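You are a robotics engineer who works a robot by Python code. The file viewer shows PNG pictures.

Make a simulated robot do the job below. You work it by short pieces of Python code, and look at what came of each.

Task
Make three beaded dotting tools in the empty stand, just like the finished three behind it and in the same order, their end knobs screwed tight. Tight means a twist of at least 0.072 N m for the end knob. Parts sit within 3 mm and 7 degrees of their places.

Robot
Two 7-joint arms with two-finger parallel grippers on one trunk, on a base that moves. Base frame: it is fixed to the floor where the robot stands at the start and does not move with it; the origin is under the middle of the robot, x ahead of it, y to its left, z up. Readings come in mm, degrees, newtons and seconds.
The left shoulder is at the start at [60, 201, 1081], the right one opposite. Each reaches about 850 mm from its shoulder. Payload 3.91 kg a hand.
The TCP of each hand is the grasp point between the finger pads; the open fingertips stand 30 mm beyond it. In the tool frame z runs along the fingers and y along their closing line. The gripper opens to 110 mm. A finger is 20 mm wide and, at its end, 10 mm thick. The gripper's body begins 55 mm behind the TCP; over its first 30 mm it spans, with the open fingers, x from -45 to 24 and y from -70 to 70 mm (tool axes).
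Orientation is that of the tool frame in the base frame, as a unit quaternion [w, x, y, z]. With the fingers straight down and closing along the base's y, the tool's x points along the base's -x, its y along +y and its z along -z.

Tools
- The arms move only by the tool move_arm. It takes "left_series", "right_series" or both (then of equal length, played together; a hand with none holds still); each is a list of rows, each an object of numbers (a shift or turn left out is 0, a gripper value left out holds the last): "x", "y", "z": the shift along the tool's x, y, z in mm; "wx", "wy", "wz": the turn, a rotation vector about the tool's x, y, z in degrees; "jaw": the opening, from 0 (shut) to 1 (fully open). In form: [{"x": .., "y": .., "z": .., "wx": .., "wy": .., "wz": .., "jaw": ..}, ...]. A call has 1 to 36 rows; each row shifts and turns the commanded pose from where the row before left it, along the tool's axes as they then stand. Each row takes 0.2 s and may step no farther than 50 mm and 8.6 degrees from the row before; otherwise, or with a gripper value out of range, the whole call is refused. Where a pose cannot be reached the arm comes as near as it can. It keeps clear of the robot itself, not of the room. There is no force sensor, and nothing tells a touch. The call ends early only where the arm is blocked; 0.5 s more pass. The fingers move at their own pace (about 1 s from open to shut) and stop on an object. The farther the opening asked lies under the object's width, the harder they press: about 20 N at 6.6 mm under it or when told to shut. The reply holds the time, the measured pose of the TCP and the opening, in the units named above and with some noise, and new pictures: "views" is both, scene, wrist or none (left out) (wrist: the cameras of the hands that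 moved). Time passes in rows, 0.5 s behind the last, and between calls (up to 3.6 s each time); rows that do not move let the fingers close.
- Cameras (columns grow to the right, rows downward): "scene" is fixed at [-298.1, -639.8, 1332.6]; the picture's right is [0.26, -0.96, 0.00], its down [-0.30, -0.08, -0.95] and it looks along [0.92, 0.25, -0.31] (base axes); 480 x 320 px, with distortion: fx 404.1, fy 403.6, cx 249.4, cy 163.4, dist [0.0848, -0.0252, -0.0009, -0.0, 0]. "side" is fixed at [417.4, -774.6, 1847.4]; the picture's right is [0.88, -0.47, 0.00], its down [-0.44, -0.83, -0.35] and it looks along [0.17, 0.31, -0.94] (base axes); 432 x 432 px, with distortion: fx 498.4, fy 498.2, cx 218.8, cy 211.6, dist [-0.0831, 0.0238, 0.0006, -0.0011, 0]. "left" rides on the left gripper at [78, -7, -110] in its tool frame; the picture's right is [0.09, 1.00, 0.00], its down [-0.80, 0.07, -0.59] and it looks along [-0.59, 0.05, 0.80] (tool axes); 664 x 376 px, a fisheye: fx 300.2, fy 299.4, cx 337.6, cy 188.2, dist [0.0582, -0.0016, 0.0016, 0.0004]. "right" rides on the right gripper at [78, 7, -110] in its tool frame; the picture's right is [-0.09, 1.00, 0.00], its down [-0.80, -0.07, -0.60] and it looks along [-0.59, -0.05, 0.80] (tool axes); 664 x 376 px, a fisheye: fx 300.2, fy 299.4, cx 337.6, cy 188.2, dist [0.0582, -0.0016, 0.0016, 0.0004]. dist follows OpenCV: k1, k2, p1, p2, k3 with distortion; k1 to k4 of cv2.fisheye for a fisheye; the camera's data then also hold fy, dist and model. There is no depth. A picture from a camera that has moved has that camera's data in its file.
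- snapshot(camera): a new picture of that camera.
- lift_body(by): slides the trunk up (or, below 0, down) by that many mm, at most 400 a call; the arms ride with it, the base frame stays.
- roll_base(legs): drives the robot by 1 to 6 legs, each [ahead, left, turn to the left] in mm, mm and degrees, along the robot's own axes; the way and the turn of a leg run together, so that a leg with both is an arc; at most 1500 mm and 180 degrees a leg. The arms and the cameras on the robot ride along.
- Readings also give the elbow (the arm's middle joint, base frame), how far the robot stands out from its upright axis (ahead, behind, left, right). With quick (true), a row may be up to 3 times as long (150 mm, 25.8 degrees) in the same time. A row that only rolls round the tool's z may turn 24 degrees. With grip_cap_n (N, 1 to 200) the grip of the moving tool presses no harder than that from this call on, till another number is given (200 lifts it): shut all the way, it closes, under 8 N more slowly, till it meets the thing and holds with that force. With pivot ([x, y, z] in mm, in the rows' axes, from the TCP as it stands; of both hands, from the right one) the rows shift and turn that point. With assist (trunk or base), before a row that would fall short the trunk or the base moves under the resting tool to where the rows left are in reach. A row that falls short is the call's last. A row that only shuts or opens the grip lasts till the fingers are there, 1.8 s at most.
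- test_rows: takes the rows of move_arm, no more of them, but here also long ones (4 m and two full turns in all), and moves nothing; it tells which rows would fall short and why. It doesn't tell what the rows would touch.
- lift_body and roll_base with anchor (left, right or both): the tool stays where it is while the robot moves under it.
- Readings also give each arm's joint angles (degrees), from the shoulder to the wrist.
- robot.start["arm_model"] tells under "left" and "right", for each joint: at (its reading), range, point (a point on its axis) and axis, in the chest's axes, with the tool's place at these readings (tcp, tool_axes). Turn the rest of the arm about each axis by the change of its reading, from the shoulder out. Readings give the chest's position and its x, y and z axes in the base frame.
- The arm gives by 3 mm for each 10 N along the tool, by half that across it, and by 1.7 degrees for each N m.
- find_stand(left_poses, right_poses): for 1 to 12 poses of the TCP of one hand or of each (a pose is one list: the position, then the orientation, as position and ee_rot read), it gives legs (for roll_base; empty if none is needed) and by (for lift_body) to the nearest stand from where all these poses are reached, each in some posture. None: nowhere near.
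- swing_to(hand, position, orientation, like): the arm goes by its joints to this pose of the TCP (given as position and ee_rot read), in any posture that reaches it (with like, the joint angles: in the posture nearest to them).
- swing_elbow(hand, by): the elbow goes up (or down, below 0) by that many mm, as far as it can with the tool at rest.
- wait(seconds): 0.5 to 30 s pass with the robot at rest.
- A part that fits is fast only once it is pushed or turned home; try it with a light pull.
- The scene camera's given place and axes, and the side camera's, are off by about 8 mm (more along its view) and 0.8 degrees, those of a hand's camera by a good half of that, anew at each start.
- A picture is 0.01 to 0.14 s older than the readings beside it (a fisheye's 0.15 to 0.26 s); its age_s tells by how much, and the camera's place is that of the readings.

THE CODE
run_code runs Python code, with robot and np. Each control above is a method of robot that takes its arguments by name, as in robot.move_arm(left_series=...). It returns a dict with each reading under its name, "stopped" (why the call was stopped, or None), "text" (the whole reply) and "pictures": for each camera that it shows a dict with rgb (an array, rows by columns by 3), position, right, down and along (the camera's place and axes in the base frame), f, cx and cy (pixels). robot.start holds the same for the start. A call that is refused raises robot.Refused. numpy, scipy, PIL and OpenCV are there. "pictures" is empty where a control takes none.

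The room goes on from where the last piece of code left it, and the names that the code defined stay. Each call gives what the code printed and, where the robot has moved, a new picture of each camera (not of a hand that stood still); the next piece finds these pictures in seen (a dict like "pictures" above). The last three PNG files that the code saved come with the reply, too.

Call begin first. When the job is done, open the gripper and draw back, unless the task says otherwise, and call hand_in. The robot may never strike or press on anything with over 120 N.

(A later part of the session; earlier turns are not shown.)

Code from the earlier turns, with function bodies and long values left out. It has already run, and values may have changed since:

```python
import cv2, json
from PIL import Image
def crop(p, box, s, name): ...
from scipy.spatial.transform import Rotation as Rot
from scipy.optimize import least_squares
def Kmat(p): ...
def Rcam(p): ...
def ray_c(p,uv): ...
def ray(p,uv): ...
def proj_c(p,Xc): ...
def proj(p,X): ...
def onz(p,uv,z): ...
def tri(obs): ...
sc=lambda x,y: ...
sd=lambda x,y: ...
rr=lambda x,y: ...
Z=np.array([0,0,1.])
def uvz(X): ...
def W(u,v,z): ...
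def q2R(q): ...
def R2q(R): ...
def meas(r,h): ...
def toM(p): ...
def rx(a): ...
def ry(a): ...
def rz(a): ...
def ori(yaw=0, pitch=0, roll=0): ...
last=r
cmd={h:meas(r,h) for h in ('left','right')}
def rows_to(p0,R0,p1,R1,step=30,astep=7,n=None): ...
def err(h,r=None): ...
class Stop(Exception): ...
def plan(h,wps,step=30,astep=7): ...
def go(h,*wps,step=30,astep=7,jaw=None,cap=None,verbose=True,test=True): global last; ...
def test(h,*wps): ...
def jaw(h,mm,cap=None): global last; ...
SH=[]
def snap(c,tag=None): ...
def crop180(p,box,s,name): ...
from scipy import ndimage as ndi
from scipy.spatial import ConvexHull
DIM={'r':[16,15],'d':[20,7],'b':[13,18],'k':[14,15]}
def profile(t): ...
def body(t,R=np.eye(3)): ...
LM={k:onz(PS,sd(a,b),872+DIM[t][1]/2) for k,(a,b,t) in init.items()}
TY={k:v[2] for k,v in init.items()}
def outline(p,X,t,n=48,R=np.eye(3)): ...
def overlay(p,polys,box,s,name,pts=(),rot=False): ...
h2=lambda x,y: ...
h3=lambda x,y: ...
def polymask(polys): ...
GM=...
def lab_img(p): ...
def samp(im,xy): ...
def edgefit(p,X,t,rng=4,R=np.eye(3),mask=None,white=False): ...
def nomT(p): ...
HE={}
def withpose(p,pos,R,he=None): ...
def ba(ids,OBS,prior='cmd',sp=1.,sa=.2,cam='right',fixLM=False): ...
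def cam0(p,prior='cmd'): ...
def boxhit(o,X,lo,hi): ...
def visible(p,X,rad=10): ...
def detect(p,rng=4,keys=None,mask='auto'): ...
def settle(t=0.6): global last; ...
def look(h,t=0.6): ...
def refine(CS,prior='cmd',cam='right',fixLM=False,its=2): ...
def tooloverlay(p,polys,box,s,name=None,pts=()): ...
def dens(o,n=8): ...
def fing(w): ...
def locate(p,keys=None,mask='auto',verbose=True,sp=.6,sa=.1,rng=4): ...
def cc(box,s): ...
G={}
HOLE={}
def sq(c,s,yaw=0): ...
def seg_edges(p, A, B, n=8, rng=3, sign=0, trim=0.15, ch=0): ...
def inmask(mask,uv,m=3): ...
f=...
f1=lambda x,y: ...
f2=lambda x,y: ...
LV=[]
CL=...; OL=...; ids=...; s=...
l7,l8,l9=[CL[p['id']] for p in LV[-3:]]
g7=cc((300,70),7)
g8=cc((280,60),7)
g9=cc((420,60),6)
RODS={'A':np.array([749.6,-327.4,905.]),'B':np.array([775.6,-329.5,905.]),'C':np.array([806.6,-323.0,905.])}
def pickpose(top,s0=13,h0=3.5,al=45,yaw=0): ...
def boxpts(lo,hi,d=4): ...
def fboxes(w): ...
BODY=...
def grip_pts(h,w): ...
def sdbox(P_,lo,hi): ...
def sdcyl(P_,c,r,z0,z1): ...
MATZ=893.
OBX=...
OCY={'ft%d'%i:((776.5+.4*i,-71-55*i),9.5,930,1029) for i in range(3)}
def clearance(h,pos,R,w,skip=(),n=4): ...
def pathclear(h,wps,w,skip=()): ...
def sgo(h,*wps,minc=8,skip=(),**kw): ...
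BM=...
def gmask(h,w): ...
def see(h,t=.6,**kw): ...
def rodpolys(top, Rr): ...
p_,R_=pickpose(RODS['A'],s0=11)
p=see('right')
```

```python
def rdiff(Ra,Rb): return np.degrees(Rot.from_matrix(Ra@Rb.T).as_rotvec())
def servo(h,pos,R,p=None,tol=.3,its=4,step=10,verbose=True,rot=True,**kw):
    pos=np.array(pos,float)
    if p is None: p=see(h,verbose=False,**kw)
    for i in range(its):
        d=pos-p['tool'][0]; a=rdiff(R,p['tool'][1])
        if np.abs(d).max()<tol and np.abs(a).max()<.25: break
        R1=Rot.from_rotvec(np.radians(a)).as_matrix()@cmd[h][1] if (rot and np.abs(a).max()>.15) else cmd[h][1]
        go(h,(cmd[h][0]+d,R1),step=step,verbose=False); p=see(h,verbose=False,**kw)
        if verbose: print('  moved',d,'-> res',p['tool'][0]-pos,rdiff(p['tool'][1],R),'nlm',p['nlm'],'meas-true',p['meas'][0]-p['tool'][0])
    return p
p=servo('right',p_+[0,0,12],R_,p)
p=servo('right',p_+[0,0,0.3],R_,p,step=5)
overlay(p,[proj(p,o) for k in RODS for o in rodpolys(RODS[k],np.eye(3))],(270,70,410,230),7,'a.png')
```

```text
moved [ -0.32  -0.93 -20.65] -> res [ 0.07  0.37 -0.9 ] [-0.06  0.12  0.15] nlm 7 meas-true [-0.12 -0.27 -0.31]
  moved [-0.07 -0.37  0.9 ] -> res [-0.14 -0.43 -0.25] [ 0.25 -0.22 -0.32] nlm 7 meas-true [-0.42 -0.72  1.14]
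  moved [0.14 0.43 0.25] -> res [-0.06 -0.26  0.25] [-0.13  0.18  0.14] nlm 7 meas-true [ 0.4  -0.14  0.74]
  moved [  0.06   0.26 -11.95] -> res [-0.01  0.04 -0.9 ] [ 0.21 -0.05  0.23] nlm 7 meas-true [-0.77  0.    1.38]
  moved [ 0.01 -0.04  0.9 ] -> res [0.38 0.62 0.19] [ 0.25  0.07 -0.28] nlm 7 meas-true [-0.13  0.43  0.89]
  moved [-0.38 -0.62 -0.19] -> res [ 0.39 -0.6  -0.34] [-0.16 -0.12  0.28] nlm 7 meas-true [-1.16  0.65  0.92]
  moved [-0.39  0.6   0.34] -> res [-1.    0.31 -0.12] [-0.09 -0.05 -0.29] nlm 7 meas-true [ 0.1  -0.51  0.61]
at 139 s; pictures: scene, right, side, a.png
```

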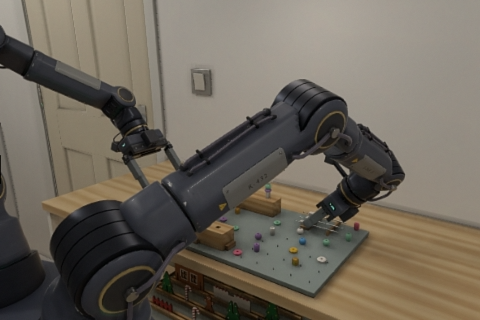

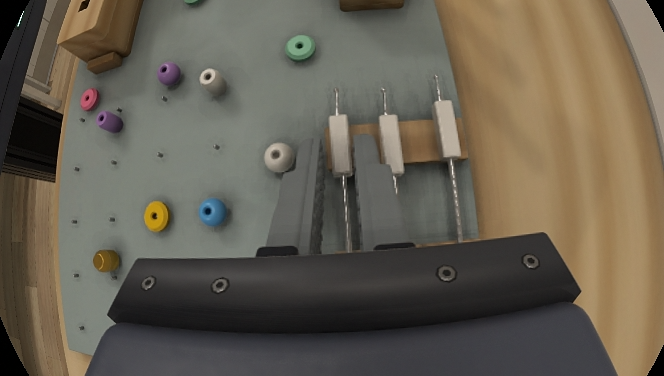

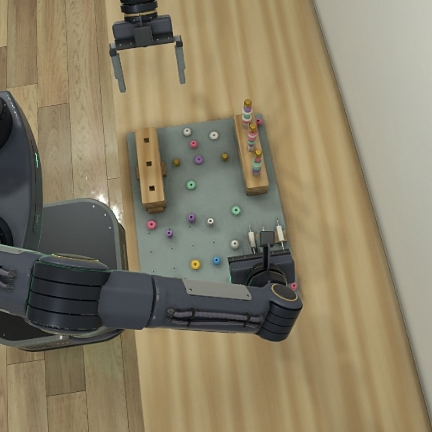

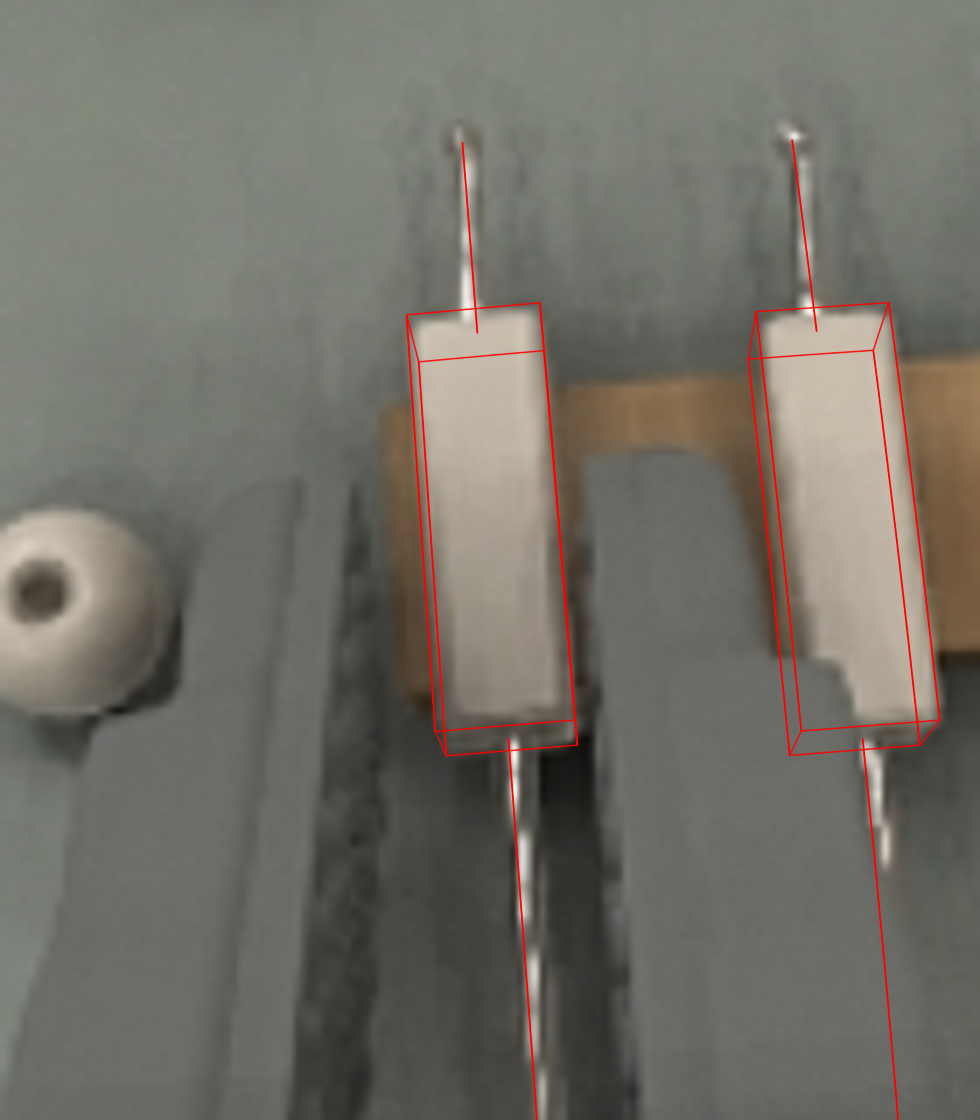

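```python
prev=p['tool'];pm=p['meas'][0]
for d in [(0,0,0),(0,0,0),(0,0,0),(.4,0,0),(.4,0,0),(.4,0,0),(.4,0,0),(-.4,0,0),(-.4,0,0),(0,.4,0),(0,.4,0),(0,-.4,0),(0,-.4,0),(0,0,.4),(0,0,.4),(0,0,-.4),(0,0,-.4)]:
    go('right',cmd['right'][0]+d,verbose=False); p=see('right',verbose=False,sp=2,sa=.3)
    print(d,'vis',p['tool'][0]-prev[0],rdiff(p['tool'][1],prev[1]),'meas',p['meas'][0]-pm,'res',p['tool'][0]-p_,last['right_joint angles'],last['chest position']); prev=p['tool'];pm=p['meas'][0]
```

```text
(0, 0, 0) vis [ 0.02  0.08 -0.52] [0.04 0.16 0.03] meas [0. 0. 0.] res [-0.98  0.39 -0.34] [15.2, 57.1, -3.6, 57.0, 27.8, 75.0, 63.5] [94.7, -149.5, 1081.2]
(0, 0, 0) vis [-0.    0.01  0.04] [-0.01 -0.01  0.  ] meas [0. 0. 0.] res [-0.98  0.39 -0.3 ] [15.2, 57.1, -3.6, 57.0, 27.8, 75.0, 63.5] [94.7, -149.5, 1081.2]
(0, 0, 0) vis [-0.01 -0.04 -0.03] [ 0.04  0.01 -0.01] meas [0. 0. 0.] res [-1.    0.36 -0.33] [15.2, 57.1, -3.6, 57.0, 27.8, 75.0, 63.5] [94.7, -149.5, 1081.2]
(0.4, 0, 0) vis [ 1.66 -0.2  -0.61] [-0.06 -0.02  0.01] meas [ 1.53  0.76 -0.9 ] res [ 0.67  0.16 -0.94] [15.2, 57.5, -3.6, 56.4, 27.8, 75.2, 63.6] [94.7, -149.5, 1081.2]
(0.4, 0, 0) vis [ 0.05 -0.01  0.01] [0.02 0.01 0.  ] meas [0. 0. 0.] res [ 0.71  0.15 -0.92] [15.2, 57.5, -3.6, 56.4, 27.8, 75.2, 63.6] [94.7, -149.5, 1081.2]
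(0.4, 0, 0) vis [-0.04  0.    0.07] [-0.04 -0.03 -0.01] meas [0. 0. 0.] res [ 0.68  0.15 -0.85] [15.2, 57.5, -3.6, 56.4, 27.8, 75.2, 63.6] [94.7, -149.5, 1081.2]
(0.4, 0, 0) vis [0.56 0.71 0.11] [0.02 0.02 0.01] meas [-0.36  0.4   0.6 ] res [ 1.23  0.86 -0.74] [15.1, 57.5, -3.6, 56.3, 27.8, 75.2, 63.7] [94.7, -149.5, 1081.2]
(-0.4, 0, 0) vis [-0.38  0.13  0.08] [ 0.04 -0.    0.  ] meas [-0.35  0.09  0.2 ] res [ 0.85  0.99 -0.66] [15.1, 57.5, -3.6, 56.4, 27.8, 75.2, 63.7] [94.7, -149.5, 1081.2]
(-0.4, 0, 0) vis [0.03 0.03 0.09] [-0.01 -0.02  0.01] meas [0. 0. 0.] res [ 0.87  1.01 -0.56] [15.1, 57.5, -3.6, 56.4, 27.8, 75.2, 63.7] [94.7, -149.5, 1081.2]
(0, 0.4, 0) vis [-0.7   0.26  0.22] [ 0.01  0.04 -0.01] meas [-0.58  0.43 -1.  ] res [ 0.18  1.27 -0.34] [15.1, 57.3, -3.6, 56.7, 27.9, 75.1, 63.6] [94.7, -149.5, 1081.2]
(0, 0.4, 0) vis [0.5  0.65 1.14] [ 0.01 -0.02 -0.01] meas [1.01 0.15 2.1 ] res [0.67 1.93 0.8 ] [15.0, 57.3, -3.6, 56.6, 27.8, 75.1, 63.8] [94.7, -149.5, 1081.2]
(0, -0.4, 0) vis [ 0.25 -0.65 -0.87] [-0.02  0.    0.02] meas [ 0.85 -0.01 -0.3 ] res [ 0.93  1.28 -0.06] [15.1, 57.4, -3.6, 56.5, 27.8, 75.2, 63.7] [94.7, -149.5, 1081.2]
(0, -0.4, 0) vis [ 0.2  -0.67  0.12] [-0.   -0.   -0.01] meas [-1.65 -1.33 -1.8 ] res [1.13 0.6  0.05] [15.1, 57.5, -3.6, 56.3, 27.8, 75.3, 63.7] [94.7, -149.5, 1081.2]
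(0, 0, 0.4) vis [-0.29  0.1   0.2 ] [-0.01  0.01 -0.  ] meas [-0.35  0.09  0.1 ] res [0.83 0.71 0.25] [15.1, 57.4, -3.6, 56.4, 27.8, 75.3, 63.7] [94.7, -149.5, 1081.2]
(0, 0, 0.4) vis [-0.33  0.1   0.11] [ 0.02  0.   -0.  ] meas [0.18 0.38 0.9 ] res [0.51 0.81 0.36] [15.1, 57.3, -3.6, 56.6, 27.8, 75.2, 63.7] [94.7, -149.5, 1081.2]
(0, 0, -0.4) vis [0.   0.04 0.02] [-0.03 -0.01 -0.  ] meas [0. 0. 0.] res [0.51 0.84 0.38] [15.1, 57.3, -3.6, 56.6, 27.8, 75.2, 63.7] [94.7, -149.5, 1081.2]
(0, 0, -0.4) vis [ 0.2  -0.73 -0.95] [ 0.04 -0.   -0.01] meas [ 1.02 -0.49 -0.9 ] res [ 0.71  0.11 -0.58] [15.2, 57.5, -3.6, 56.4, 27.8, 75.3, 63.6] [94.7, -149.5, 1081.2]
at 156 s; pictures: scene, side
```

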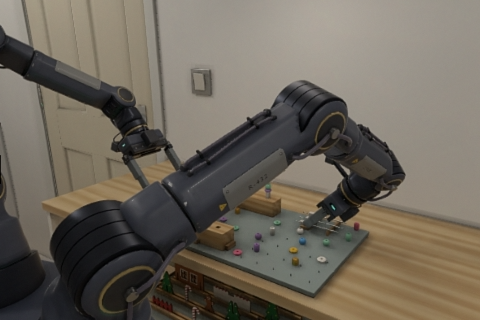

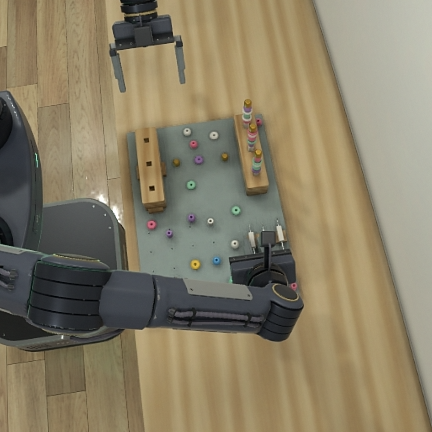

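```python
print(jaw('right',0,cap=15))
p=see('right'); pg=p
im1=overlay(p,[proj(p,o) for k in RODS for o in rodpolys(RODS[k],np.eye(3))],(290,70,390,260),5,None)
def inhand(top,Rr,tool): return tool[1].T@(top-tool[0]), tool[1].T@Rr
IH=inhand(RODS['A'],np.eye(3),p['tool']); IH[0][1]=0; print(IH)
go('right',cmd['right'][0]+[0,0,25],step=6)
p=see('right')
def held(p): return p['tool'][0]+p['tool'][1]@IH[0], p['tool'][1]@IH[1]
im2=overlay(p,[proj(p,o) for o in rodpolys(*held(p))],(290,70,390,260),5,None)
Image.fromarray(np.hstack([im1,im2])).save('a.png')
```

```text
9.3
loc 72 7 d [ 0.18  0.22 -0.01  0.03  0.16 -0.1 ] rms 0.16
(array([-10.72,   0.  ,  24.32]), array([[ 0.01,  0.71,  0.71],
       [ 1.  , -0.  , -0.  ],
       [ 0.  ,  0.71, -0.71]]))
right at [ 749.45 -338.28  954.31] err [0.18 1.74 2.49] [-0.14 -0.09  0.01] w 9.3 J [14.2, 55.1, -3.8, 56.2, 27.6, 77.2, 65.7] chestz 1081.2
loc 73 7 d [ 1.03 -0.15  0.64  0.02  0.16 -0.04] rms 0.15
at 160 s; pictures: scene, right, side, a.png
```

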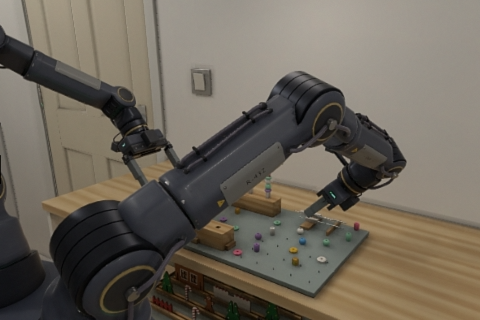

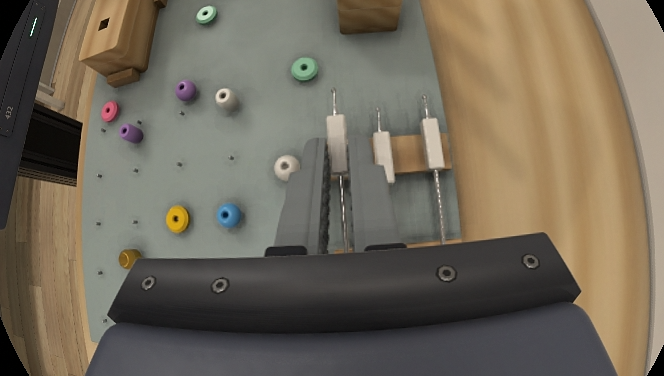

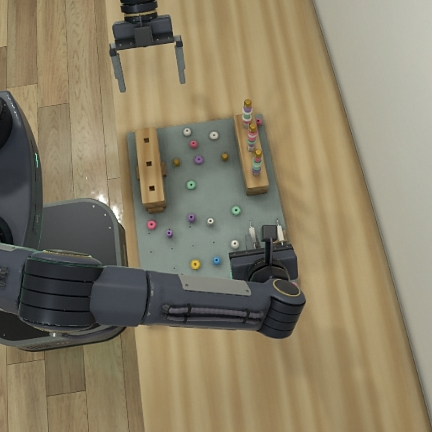

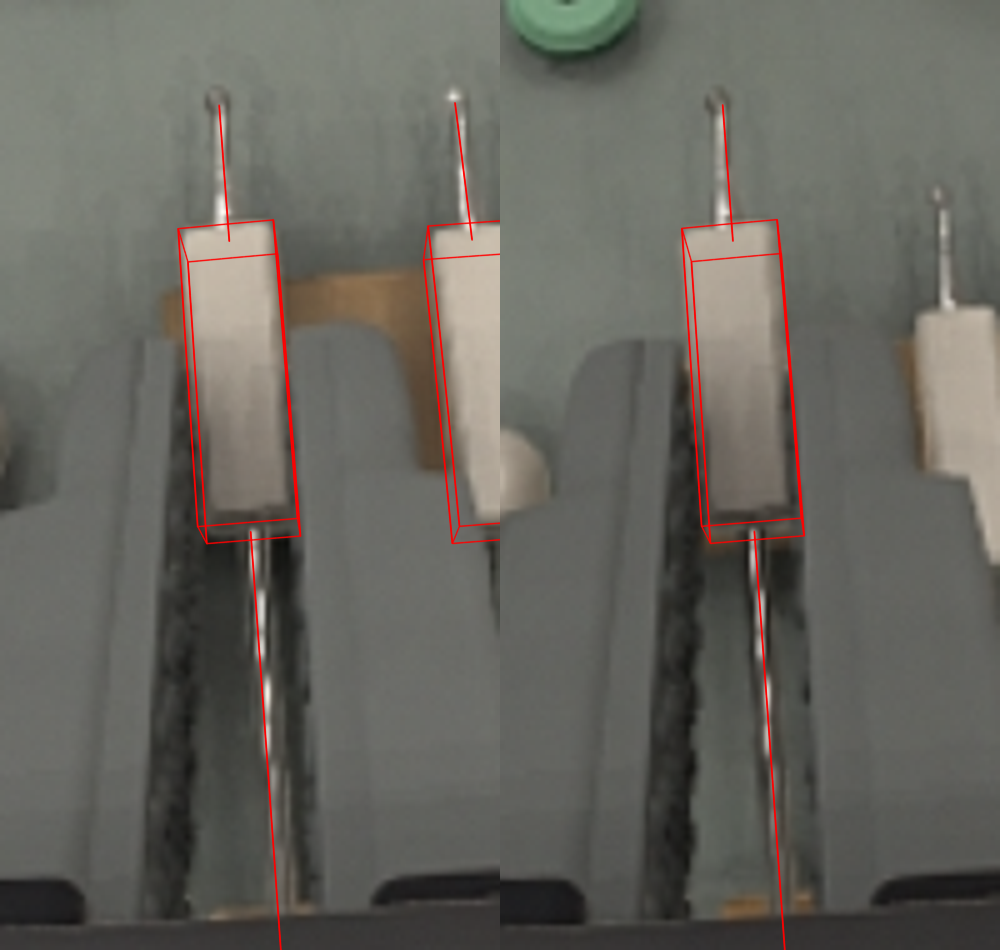

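```python
OBX.pop('rodA');OBX.pop('shaftA')
SYAW=.4
RT=rz(SYAW)@np.array([[0,1,0],[0,0,-1],[-1,0,0]],float).T
def placepose(hole,hb,off=(0,0)):
    # hb: height of handle's bottom above the stand top
    R=RT@IH[1].T; top=HOLE[hole]+[off[0],off[1],32+hb]; return top-R@IH[0],R
p1,R1=placepose('h3',30)
print(p1,R1)
sgo('right',([740,-338,1060],cmd['right'][1]),([650,-300,1070],ori(-40,0)),(p1+[0,0,40],R1),(p1,R1),step=25,astep=6)
sgo('left',([574,-45,985],ori(-90,35)))
p=see('right'); pl=see('left')
def holepolys(): return [dens(sq(HOLE[k],10.5,SYAW)) for k in HOLE]
def around(p,X,w,h): 
    c=np.round(proj(p,X)).astype(int); return (int(c[0]-w//2),int(c[1]-h//2),int(c[0]+w//2),int(c[1]+h//2))
def show_ins(p,pl,hole,name='a.png',ov=True,dz=15):
    ims=[]
    for q,(w,h,s) in ((p,(100,150,6)),(pl,(60,90,10))):
        polys=[proj(q,o) for o in rodpolys(*held(p))+holepolys()] if ov else []
        ims.append(overlay(q,polys,around(q,HOLE[hole]+[0,0,dz],w,h),s,None,rot=True))
    Image.fromarray(np.hstack(ims)).save(name)
show_ins(p,pl,'h3',dz=25); overlay(pl,[proj(pl,o) for o in rodpolys(*held(p))+holepolys()],(230,60,430,240),6,'b.png',rot=True);
```

```text
[ 542.76 -183.23 1006.2 ] [[-0.71 -0.    0.71]
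 [ 0.    1.    0.01]
 [-0.71  0.   -0.71]]
right at [ 542.76 -183.23 1006.2 ] err [-0.06 -0.57  2.7 ] [0.09 0.07 0.34] w 9.3 J [-46.9, 22.0, -12.8, 136.0, -104.4, 34.0, 125.3] chestz 1080.7
left at [574. -45. 985.] err [0.05 4.2  1.2 ] [-0.33 -0.02 -0.05] w 109.9 J [14.7, 32.4, 27.3, 107.8, 1.2, 40.5, -82.7] chestz 1080.8
loc 74 13 d [ 0.95 -0.64  0.79 -0.08  0.15  0.09] rms 0.25
loc 75 15 d [ 0.44 -1.89  0.4  -0.04 -0.03  0.05] rms 0.36
at 170 s; pictures: scene, right, left, side, a.png, b.png
```

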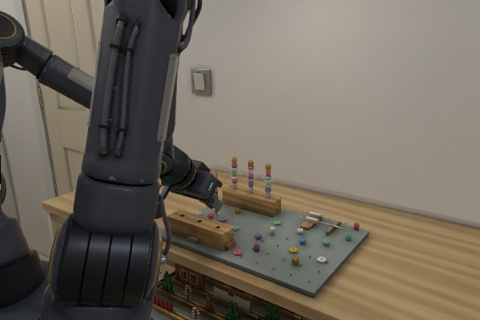

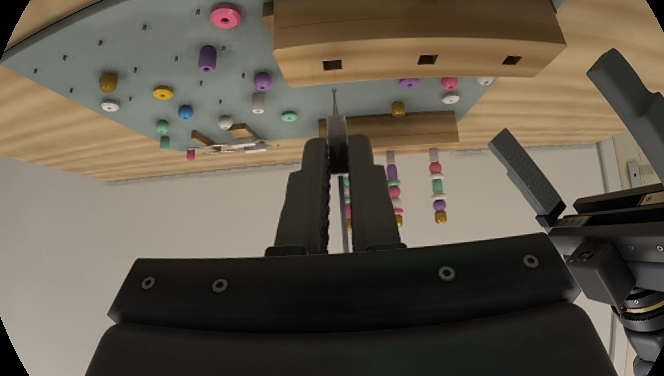

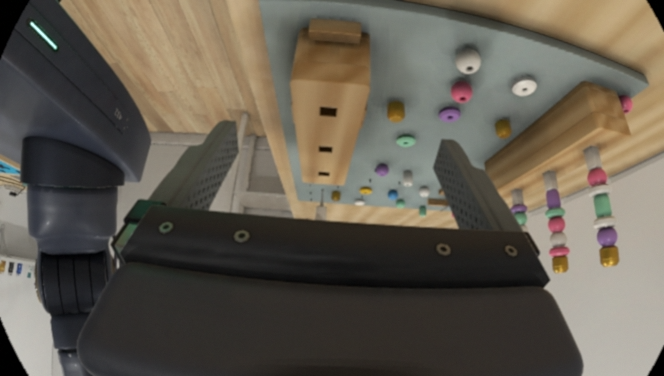

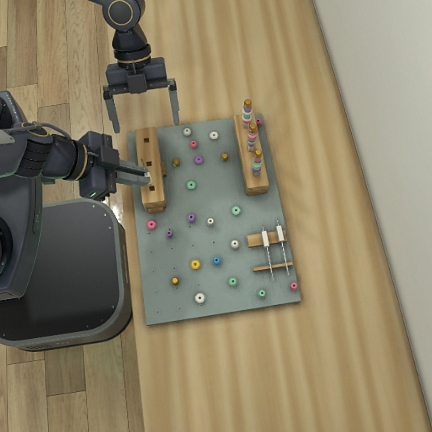

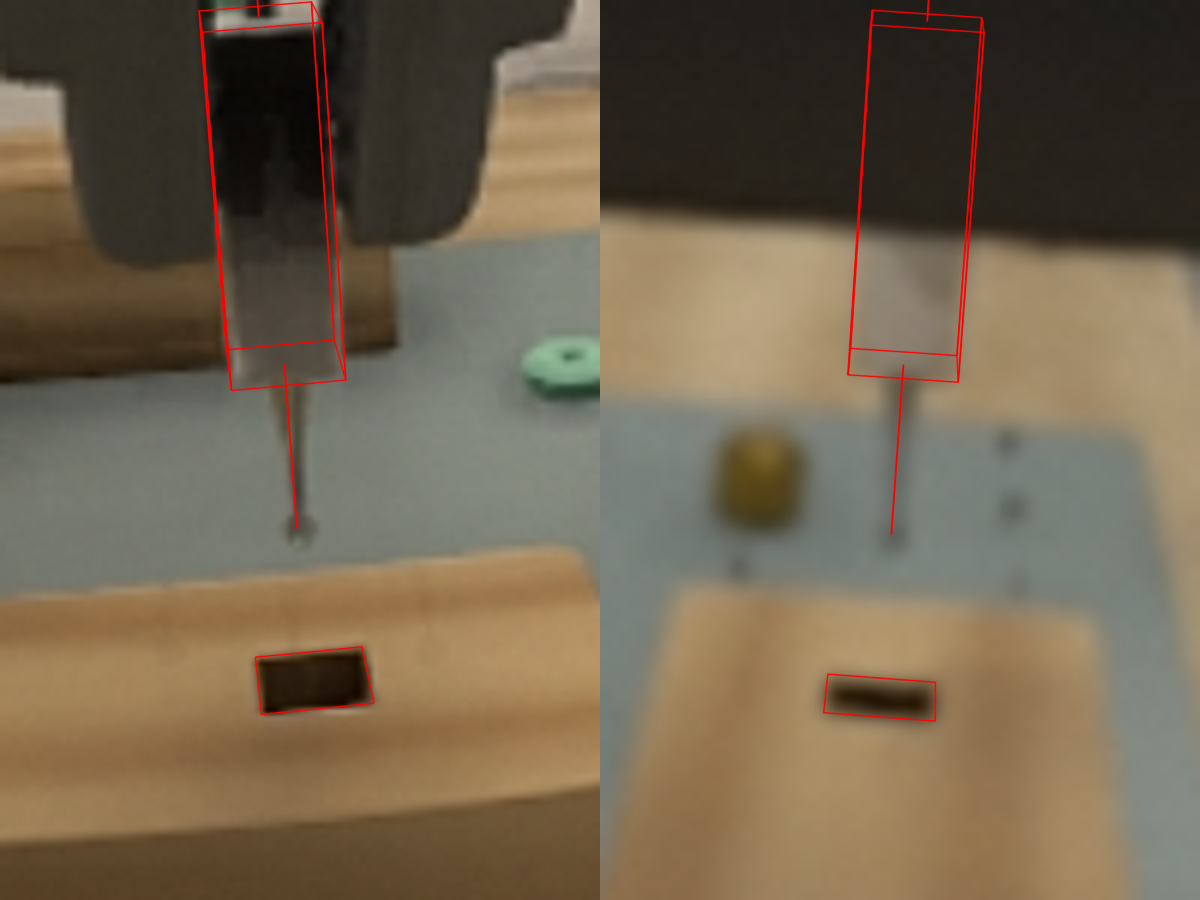

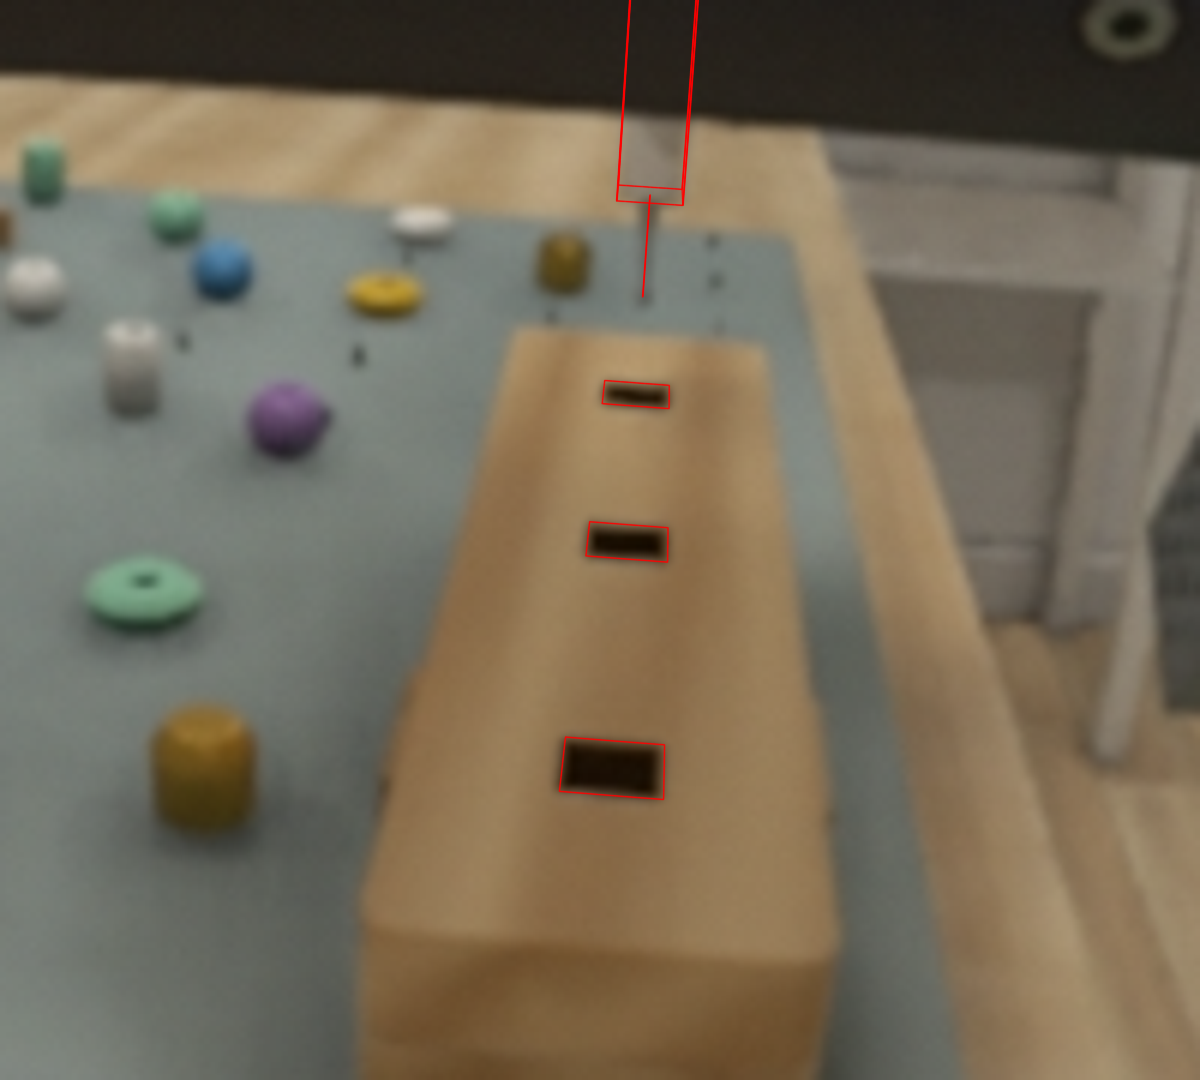

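```python
FREE=['h1','h2','h3']
def locate(p,keys=None,mask='auto',verbose=True,sp=.8,sa=.12,rng=4,holes=None):
    q=cam0(p,'meas'); pos,R=p['meas']; x=np.zeros(6)
    if isinstance(mask,str): mask=GM[p['cam']]
    mk=lambda x:withpose(p,pos+x[:3],Rot.from_rotvec(np.radians(x[3:])).as_matrix()@R)
    for it in range(2):
        d=detect(q,rng if it==0 else 2.5,keys,mask)
        Xs=np.array([LM[k] for k in d]).reshape(-1,3); uv=np.array([e['uv'] for e in d.values()]).reshape(-1,2)
        EX=[];EN=[];EM=[];nh=0
        for k in (FREE if holes is None else holes):
            S=sq(HOLE[k],10.5,SYAW); u_=proj(q,S)
            if u_.min()<4 or u_[:,1].max()>370 or u_[:,0].max()>655 or inmask(mask,u_).any(): continue
            if min(np.linalg.norm(u_[j]-u_[(j+1)%4]) for j in range(4))<5.5: continue
            nh+=1; c=u_.mean(0)
            for j in range(4):
                A,B=S[j],S[(j+1)%4]; tg=u_[(j+1)%4]-u_[j]; sg=1 if np.array([tg[1],-tg[0]])@(u_[j]-c)>0 else -1
                t,nr,m,w=seg_edges(q,A,B,4,3 if it==0 else 1.5,sign=sg,trim=.28)
                ok=w>3; EX+=list((A*(1-t[:,None])+B*t[:,None])[ok]);EN+=list(nr[ok]);EM+=list(m[ok])
        EX,EN,EM=np.array(EX).reshape(-1,3),np.array(EN).reshape(-1,2),np.array(EM).reshape(-1,2)
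        if not d and not len(EX): break
        def f(x):
            c=mk(x); e=[]
            if len(Xs): e.append(((proj(c,Xs)-uv)/.25).ravel())
            if len(EX): e.append(np.sum((proj(c,EX)-EM)*EN,1)/.35)
            e=np.concatenate(e)
            return np.r_[np.sign(e)*np.sqrt(2*1*(np.sqrt(1+e*e/1)-1)),x[:3]/sp,x[3:]/sa]
        x=least_squares(f,x).x; q=mk(x)
    if verbose: print('loc',p['id'],len(d),nh,'d',x,'rms',np.sqrt(((proj(q,Xs)-uv)**2).mean()).round(2) if d else None)
    q['nlm']=(len(d),nh)
    return q
p=locate(SH[74],mask=gmask('right',9.3)); print(held(p))
FREE=['h1','h2']
p1,R1=placepose('h3',10); p=servo('right',p1,R1,p,its=1,step=6)
p1,R1=placepose('h3',2.5); p=servo('right',p1,R1,p,its=4,step=4,rot=False)
pl=see('left'); show_ins(p,pl,'h3',dz=10); show_ins(p,pl,'h3','b.png',False,dz=10)
def hres(p,hole): 
    t,Rr=held(p); return t+32*Rr[:,1]-HOLE[hole], rdiff(Rr,RT)
print(hres(p,'h3'))
```

```text
loc 74 13 3 d [ 0.99 -0.54  0.85 -0.07  0.15  0.06] rms 0.26
(array([ 567.97, -182.73,  999.67]), array([[-0.01, -0.  , -1.  ],
       [ 1.  ,  0.  , -0.01],
       [ 0.  , -1.  ,  0.  ]]))
  moved [ -0.47  -0.2  -23.15] -> res [-1.43  0.22 -2.79] [ 0.17 -0.15  0.02] nlm (12, 2) meas-true [-0.42  0.06  0.6 ]
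  moved [ 1.43 -0.22 -4.71] -> res [ 0.28 -0.93  0.29] [-0.19 -0.16  0.09] nlm (9, 2) meas-true [-1.05 -0.64 -1.28]
  moved [-0.28  0.93 -0.29] -> res [ 1.03 -0.06 -0.26] [-0.08 -0.13  0.06] nlm (8, 2) meas-true [ 0.39 -0.2  -0.54]
  moved [-1.03  0.06  0.26] -> res [ 0.09 -0.29  0.69] [-0.05  0.03  0.05] nlm (8, 2) meas-true [-0.93  0.4   0.91]
  moved [-0.09  0.29 -0.69] -> res [-0.87  0.52  0.26] [-0.37 -0.18  0.08] nlm (9, 2) meas-true [-0.76  1.84 -0.05]
loc 81 15 2 d [ 0.14 -1.77  0.84 -0.02 -0.01  0.07] rms 0.38
(array([-0.74,  0.29,  2.83]), array([-0.37, -0.18,  0.08]))
at 179 s; pictures: scene, right, side, a.png, b.png
```

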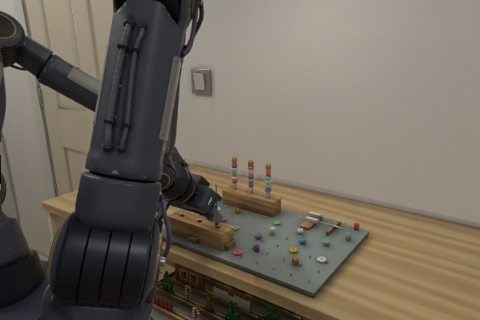

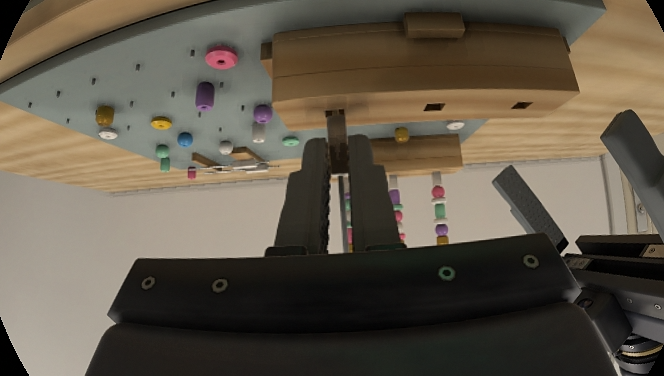

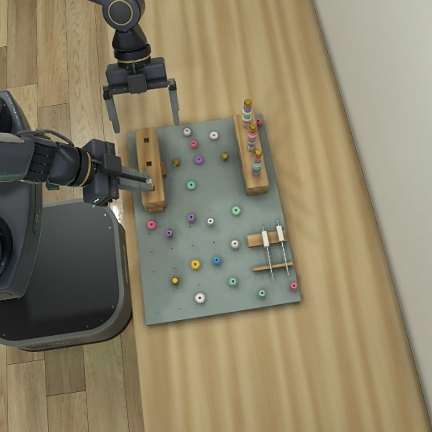

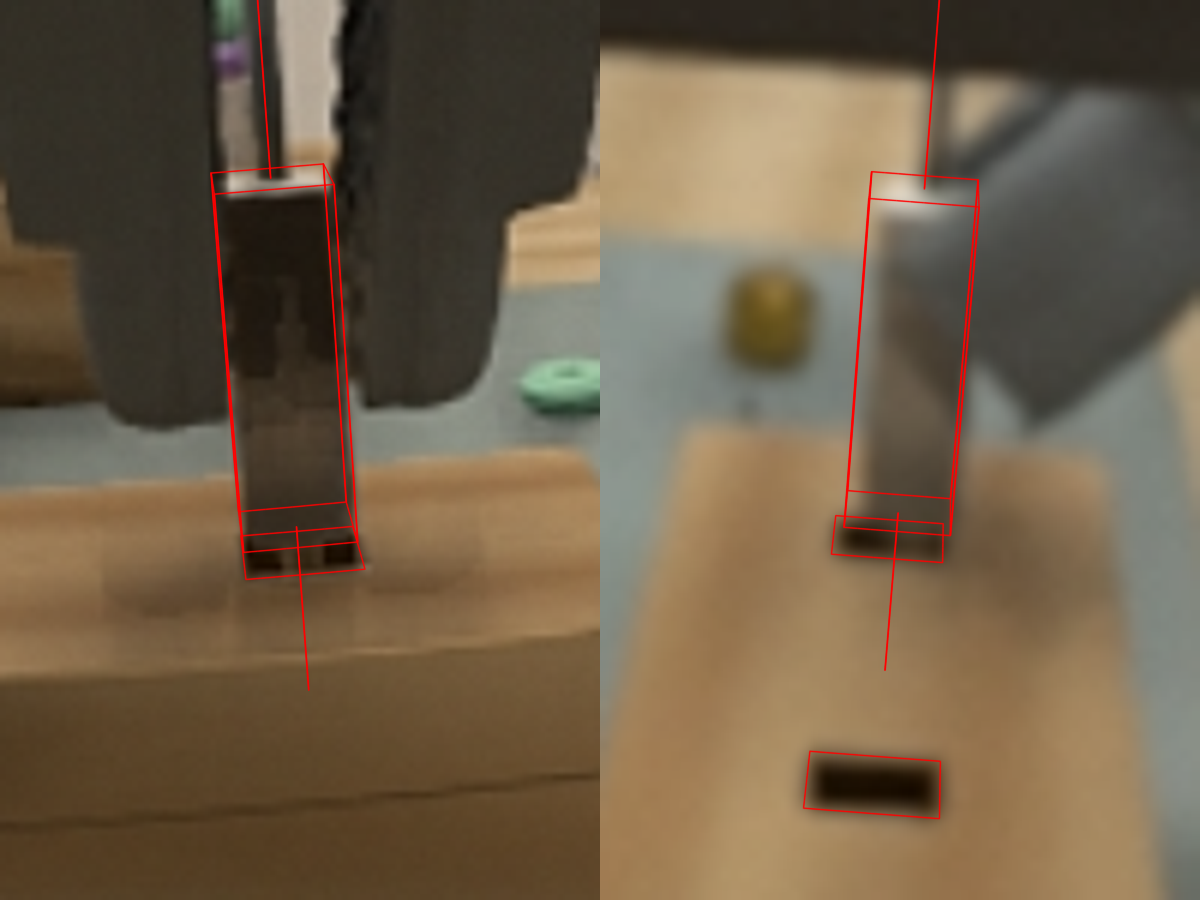

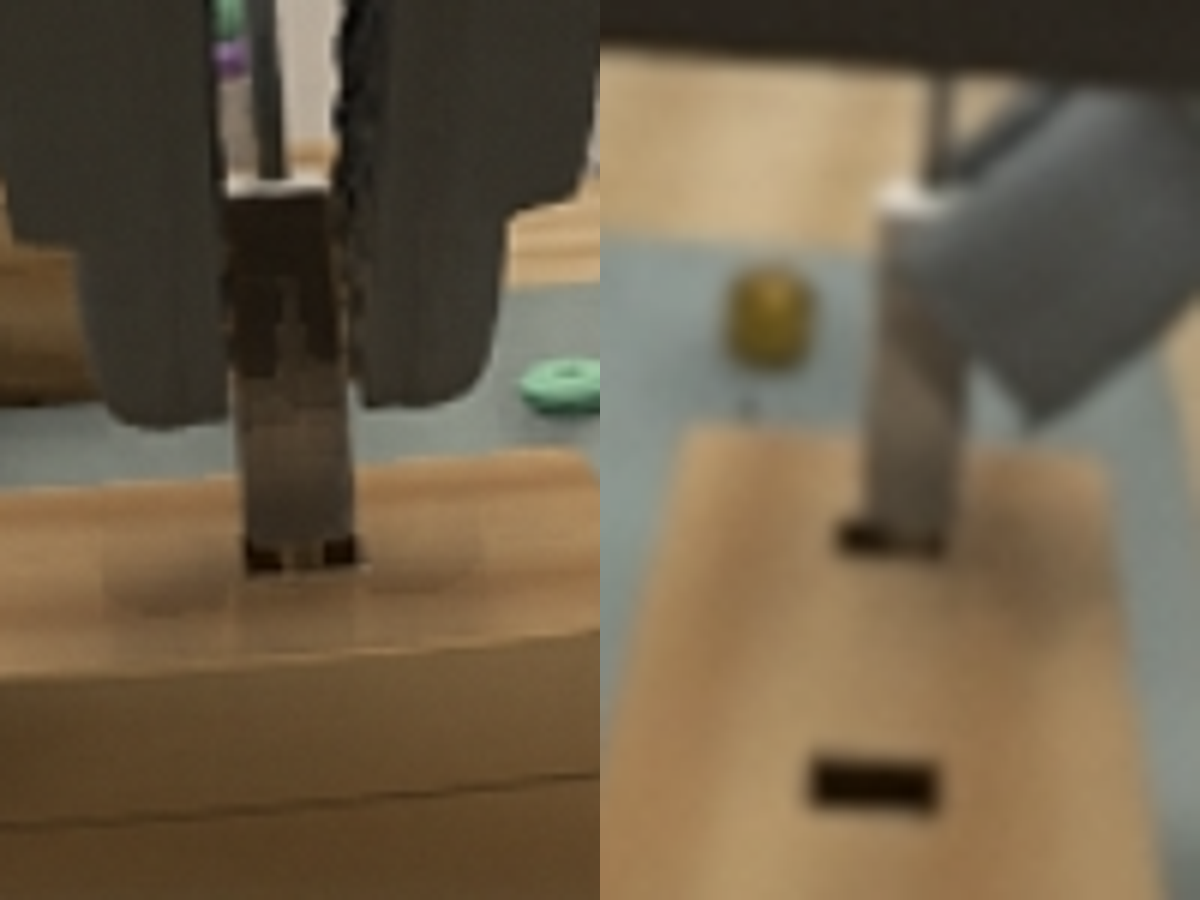

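```python
def prof(q,C,axis,zs,half=10,d=.1):
    s=np.arange(-half,half+1e-6,d); X=C+s[None,:,None]*np.array(axis)+np.array(zs)[:,None,None]*Z
    uv=proj(q,X.reshape(-1,3)).reshape(len(zs),-1,2); return s,samp(lab_img(q),uv).mean(0)
def two_edges(s,f,w,ch=(0,1,2),tolw=1.2,c0=0,rng=3.5):
    d=s[1]-s[0]; g=np.linalg.norm(ndi.gaussian_filter1d(f[:,list(ch)],.35/d,axis=0,order=1,mode='nearest'),axis=1)/d
    best=(-1,)
    for ww in np.arange(w-tolw,w+tolw+.01,.1):
        cs_=np.arange(c0-rng,c0+rng,.05); sc_=np.sqrt(np.interp(cs_-ww/2,s,g)*np.interp(cs_+ww/2,s,g)); j=sc_.argmax()
        if sc_[j]>best[0]: best=(sc_[j],cs_[j],ww)
    return round(float(best[1]),2),round(float(best[2]),2),round(float(best[0]),1)
def hmeas(p,pl,hole):
    e,a=hres(p,hole); H=HOLE[hole]; zb=max(e[2],0)
    mu=two_edges(*prof(pl,H+[0,4,0],[1,0,0],zb+np.linspace(2,6,5)),9.6,ch=(0,))
    mv=two_edges(*prof(p,H+[-4.8+mu[0],0,0],[0,1,0],zb+np.linspace(2,5,5)),9.6,ch=(0,))
    return e,a,mu,mv
print(hmeas(p,pl,'h3'))
for q in (SH[75],):
    q=locate(q,mask=gmask('left',110)); 
    for k in HOLE: print(k,two_edges(*prof(q,HOLE[k],[1,0,0],[-.2,0,.2]),10.5,ch=(0,)))
for k in HOLE: print(k,two_edges(*prof(pl,HOLE[k]+[0,2,0],[1,0,0],[-.2,0,.2]),10.5,ch=(0,)), two_edges(*prof(p,HOLE[k]+[-3,0,0],[0,1,0],[-.2,0,.2]),10.5,ch=(0,)))
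import matplotlib; matplotlib.use('Agg'); import matplotlib.pyplot as plt
fig,ax=plt.subplots(2,1,figsize=(9,7))
s,f=prof(pl,HOLE['h3']+[0,4,0],[1,0,0],2.8+np.linspace(2,6,5));ax[0].plot(s,f);ax[0].grid()
s,f=prof(p,HOLE['h3']+[-6,0,0],[0,1,0],2.8+np.linspace(2,5,5));ax[1].plot(s,f);ax[1].grid();plt.savefig('a.png')
```

```text
(array([-0.74,  0.29,  2.83]), array([-0.37, -0.18,  0.08]), (-1.7, 8.8, 9.7), (0.2, 9.6, 22.8))
loc 75 15 2 d [ 0.26 -1.6   0.72 -0.02 -0.01  0.07] rms 0.38
h3 (-0.1, 10.0, 18.9)
h2 (-0.1, 9.6, 23.1)
h1 (0.1, 9.8, 24.2)
h3 (-0.3, 10.2, 13.2) (0.2, 9.8, 22.7)
h2 (-0.2, 9.8, 22.9) (-0.0, 10.6, 31.1)
h1 (0.05, 9.9, 26.2) (-0.15, 10.1, 20.2)
Traceback (most recent call last):
  File "code28", line 22, in <module>
    import matplotlib; matplotlib.use('Agg'); import matplotlib.pyplot as plt
    ^^^^^^^^^^^^^^^^^
ModuleNotFoundError: No module named 'matplotlib'
at 179 s; pictures: none, as the robot has not moved
```

```python
def see2():
    global p,pl
    p=see('right',verbose=False); pl=snap('left'); q=dict(pl); 
    for k in ('position','right','down','along','tool'): q[k]=PL0[k]
    pl=q; return p,pl
PL0=pl
def ins_loop(hole,u0=-.15,v0=0.,n=12,zstop=-3):
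    global p,pl
    for i in range(n):
        e,a,mu,mv=hmeas(p,pl,hole); du,dv=mu[0]-u0,mv[0]-v0
        sag=p['tool'][0]-cmd['right'][0]
        print(i,'model',e,'du %.2f dv %.2f'%(du,dv),mu[1:],mv[1:],'true-cmd',sag)
        if e[2]<zstop: return True
        if max(abs(du),abs(dv))<.36: d=np.array([-du*.5,-dv*.5,-min(2.,e[2]+1.5) if e[2]>0.5 else -1.5])
        else: d=np.array([-du*.7,-dv*.7,-.5*(e[2]-1.2) if e[2]>0.3 else 0])
        go('right',cmd['right'][0]+d,step=.7,verbose=False); see2()
    return False
print(ins_loop('h3',n=7))
show_ins(p,pl,'h3',dz=10); show_ins(p,pl,'h3','b.png',False,dz=10)
```

```text
0 model [-0.74  0.29  2.83] du -1.55 dv 0.20 (8.8, 9.7) (9.6, 22.8) true-cmd [-0.43 -0.33  1.33]
1 model [0.73 0.28 1.74] du -0.15 dv 0.25 (9.0, 10.1) (9.5, 20.8) true-cmd [-0.1  -0.37  1.01]
2 model [ 0.77  0.58 -0.2 ] du 0.50 dv 0.30 (9.1, 8.5) (10.0, 17.0) true-cmd [-0.04  0.09  1.13]
3 model [ 0.3   0.01 -0.06] du -0.40 dv 0.25 (9.1, 7.8) (10.3, 17.8) true-cmd [-0.21 -0.41  1.25]
4 model [ 0.1  -0.24  0.41] du -0.25 dv 0.05 (9.2, 8.8) (10.3, 18.8) true-cmd [-0.64 -0.31  1.75]
5 model [ 1.11 -0.29 -2.26] du 0.65 dv -0.25 (9.0, 8.2) (9.9, 17.3) true-cmd [ 0.29 -0.44  0.61]
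6 model [ 0.22 -0.11 -2.54] du -0.55 dv -0.05 (9.2, 8.6) (9.9, 16.9) true-cmd [-0.13 -0.42  0.32]
False
at 191 s; pictures: scene, right, side, a.png, b.png
```

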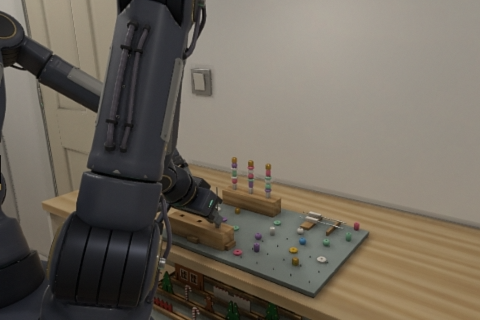

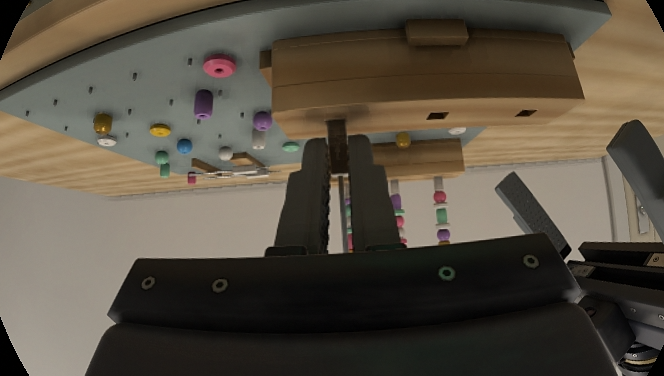

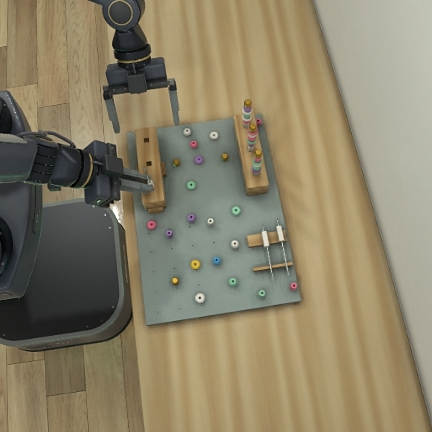

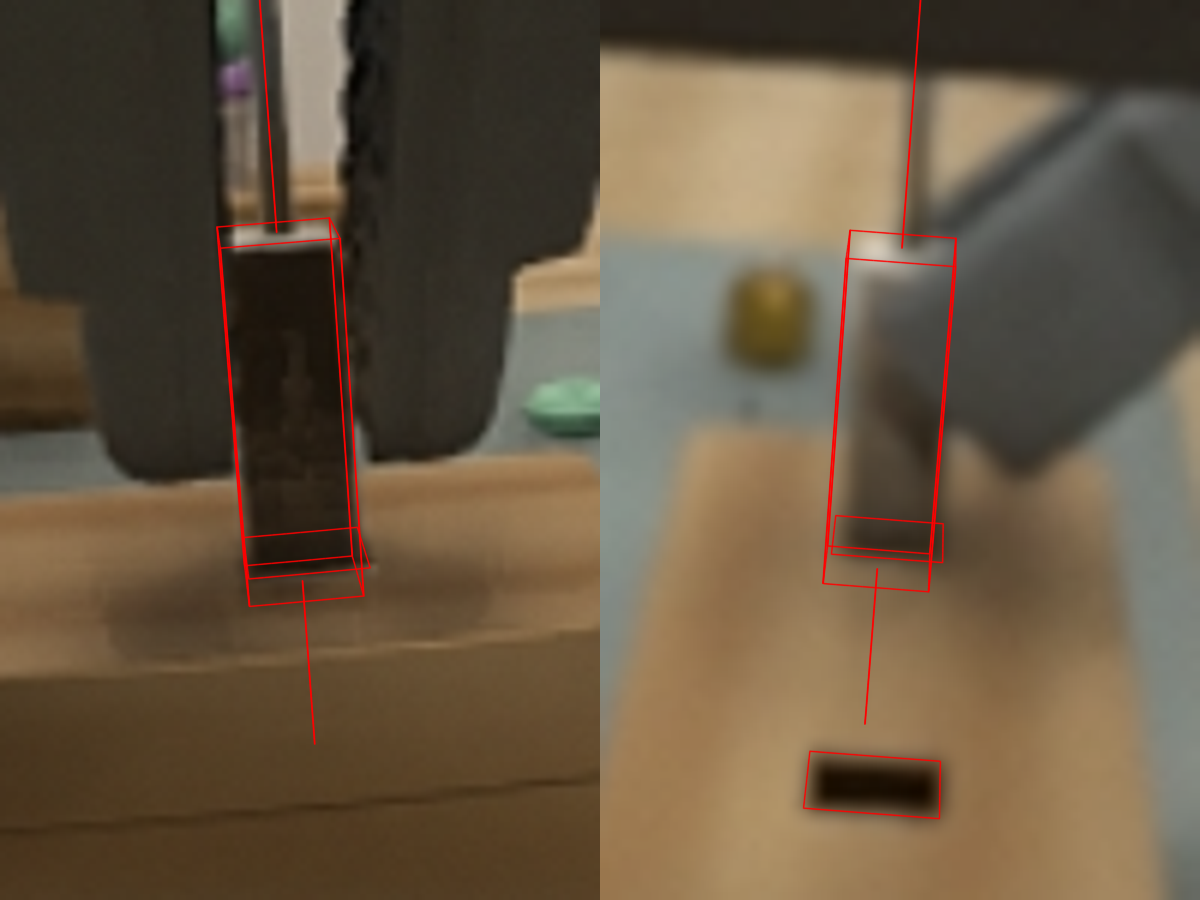

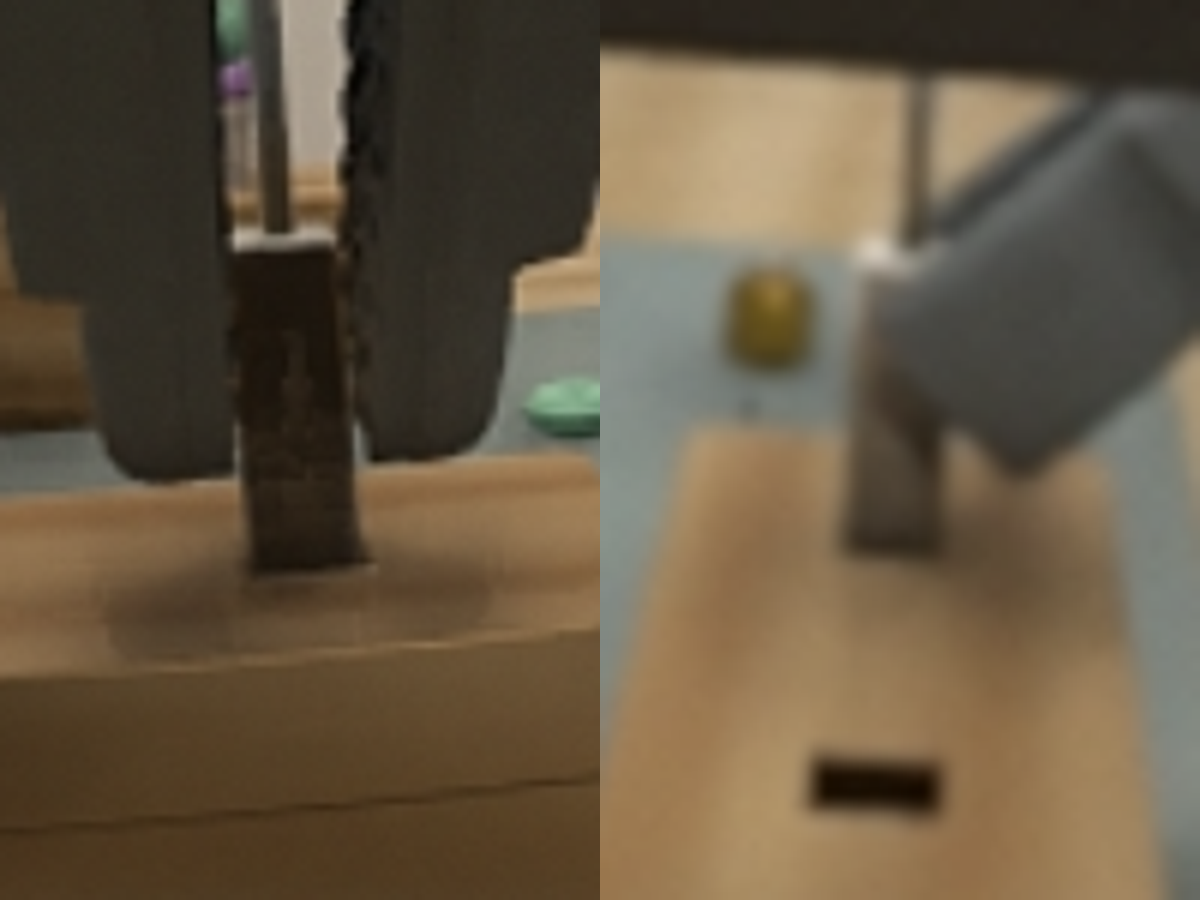

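```python
def sink(hole,zt=-11,u0=-.15):
    for i in range(7):
        e,a,mu,mv=hmeas(p,pl,hole); sag=p['tool'][0]-cmd['right'][0]
        print(i,'model',e,'du %.2f dv %.2f'%(mu[0]-u0,mv[0]),'true-cmd',sag)
        if e[2]<zt+.8: return True
        if sag[2]>3.2: return False
        go('right',cmd['right'][0]+[0,0,max(-3,zt-e[2])],step=1,verbose=False); see2()
print(sink('h3'))
show_ins(p,pl,'h3',dz=10)
```

```text
0 model [ 0.83  0.37 -3.  ] du -0.20 dv 0.15 true-cmd [ 0.11  0.07 -0.12]
1 model [ 0.89  0.54 -5.59] du -0.10 dv 0.50 true-cmd [0.16 0.33 0.29]
2 model [ 0.67  0.52 -8.05] du -0.25 dv 0.50 true-cmd [-0.    0.2   0.86]
3 model [  0.64   0.58 -10.72] du -0.25 dv 0.45 true-cmd [-0.09  0.34  1.11]
True
at 195 s; pictures: scene, right, side, a.png
```

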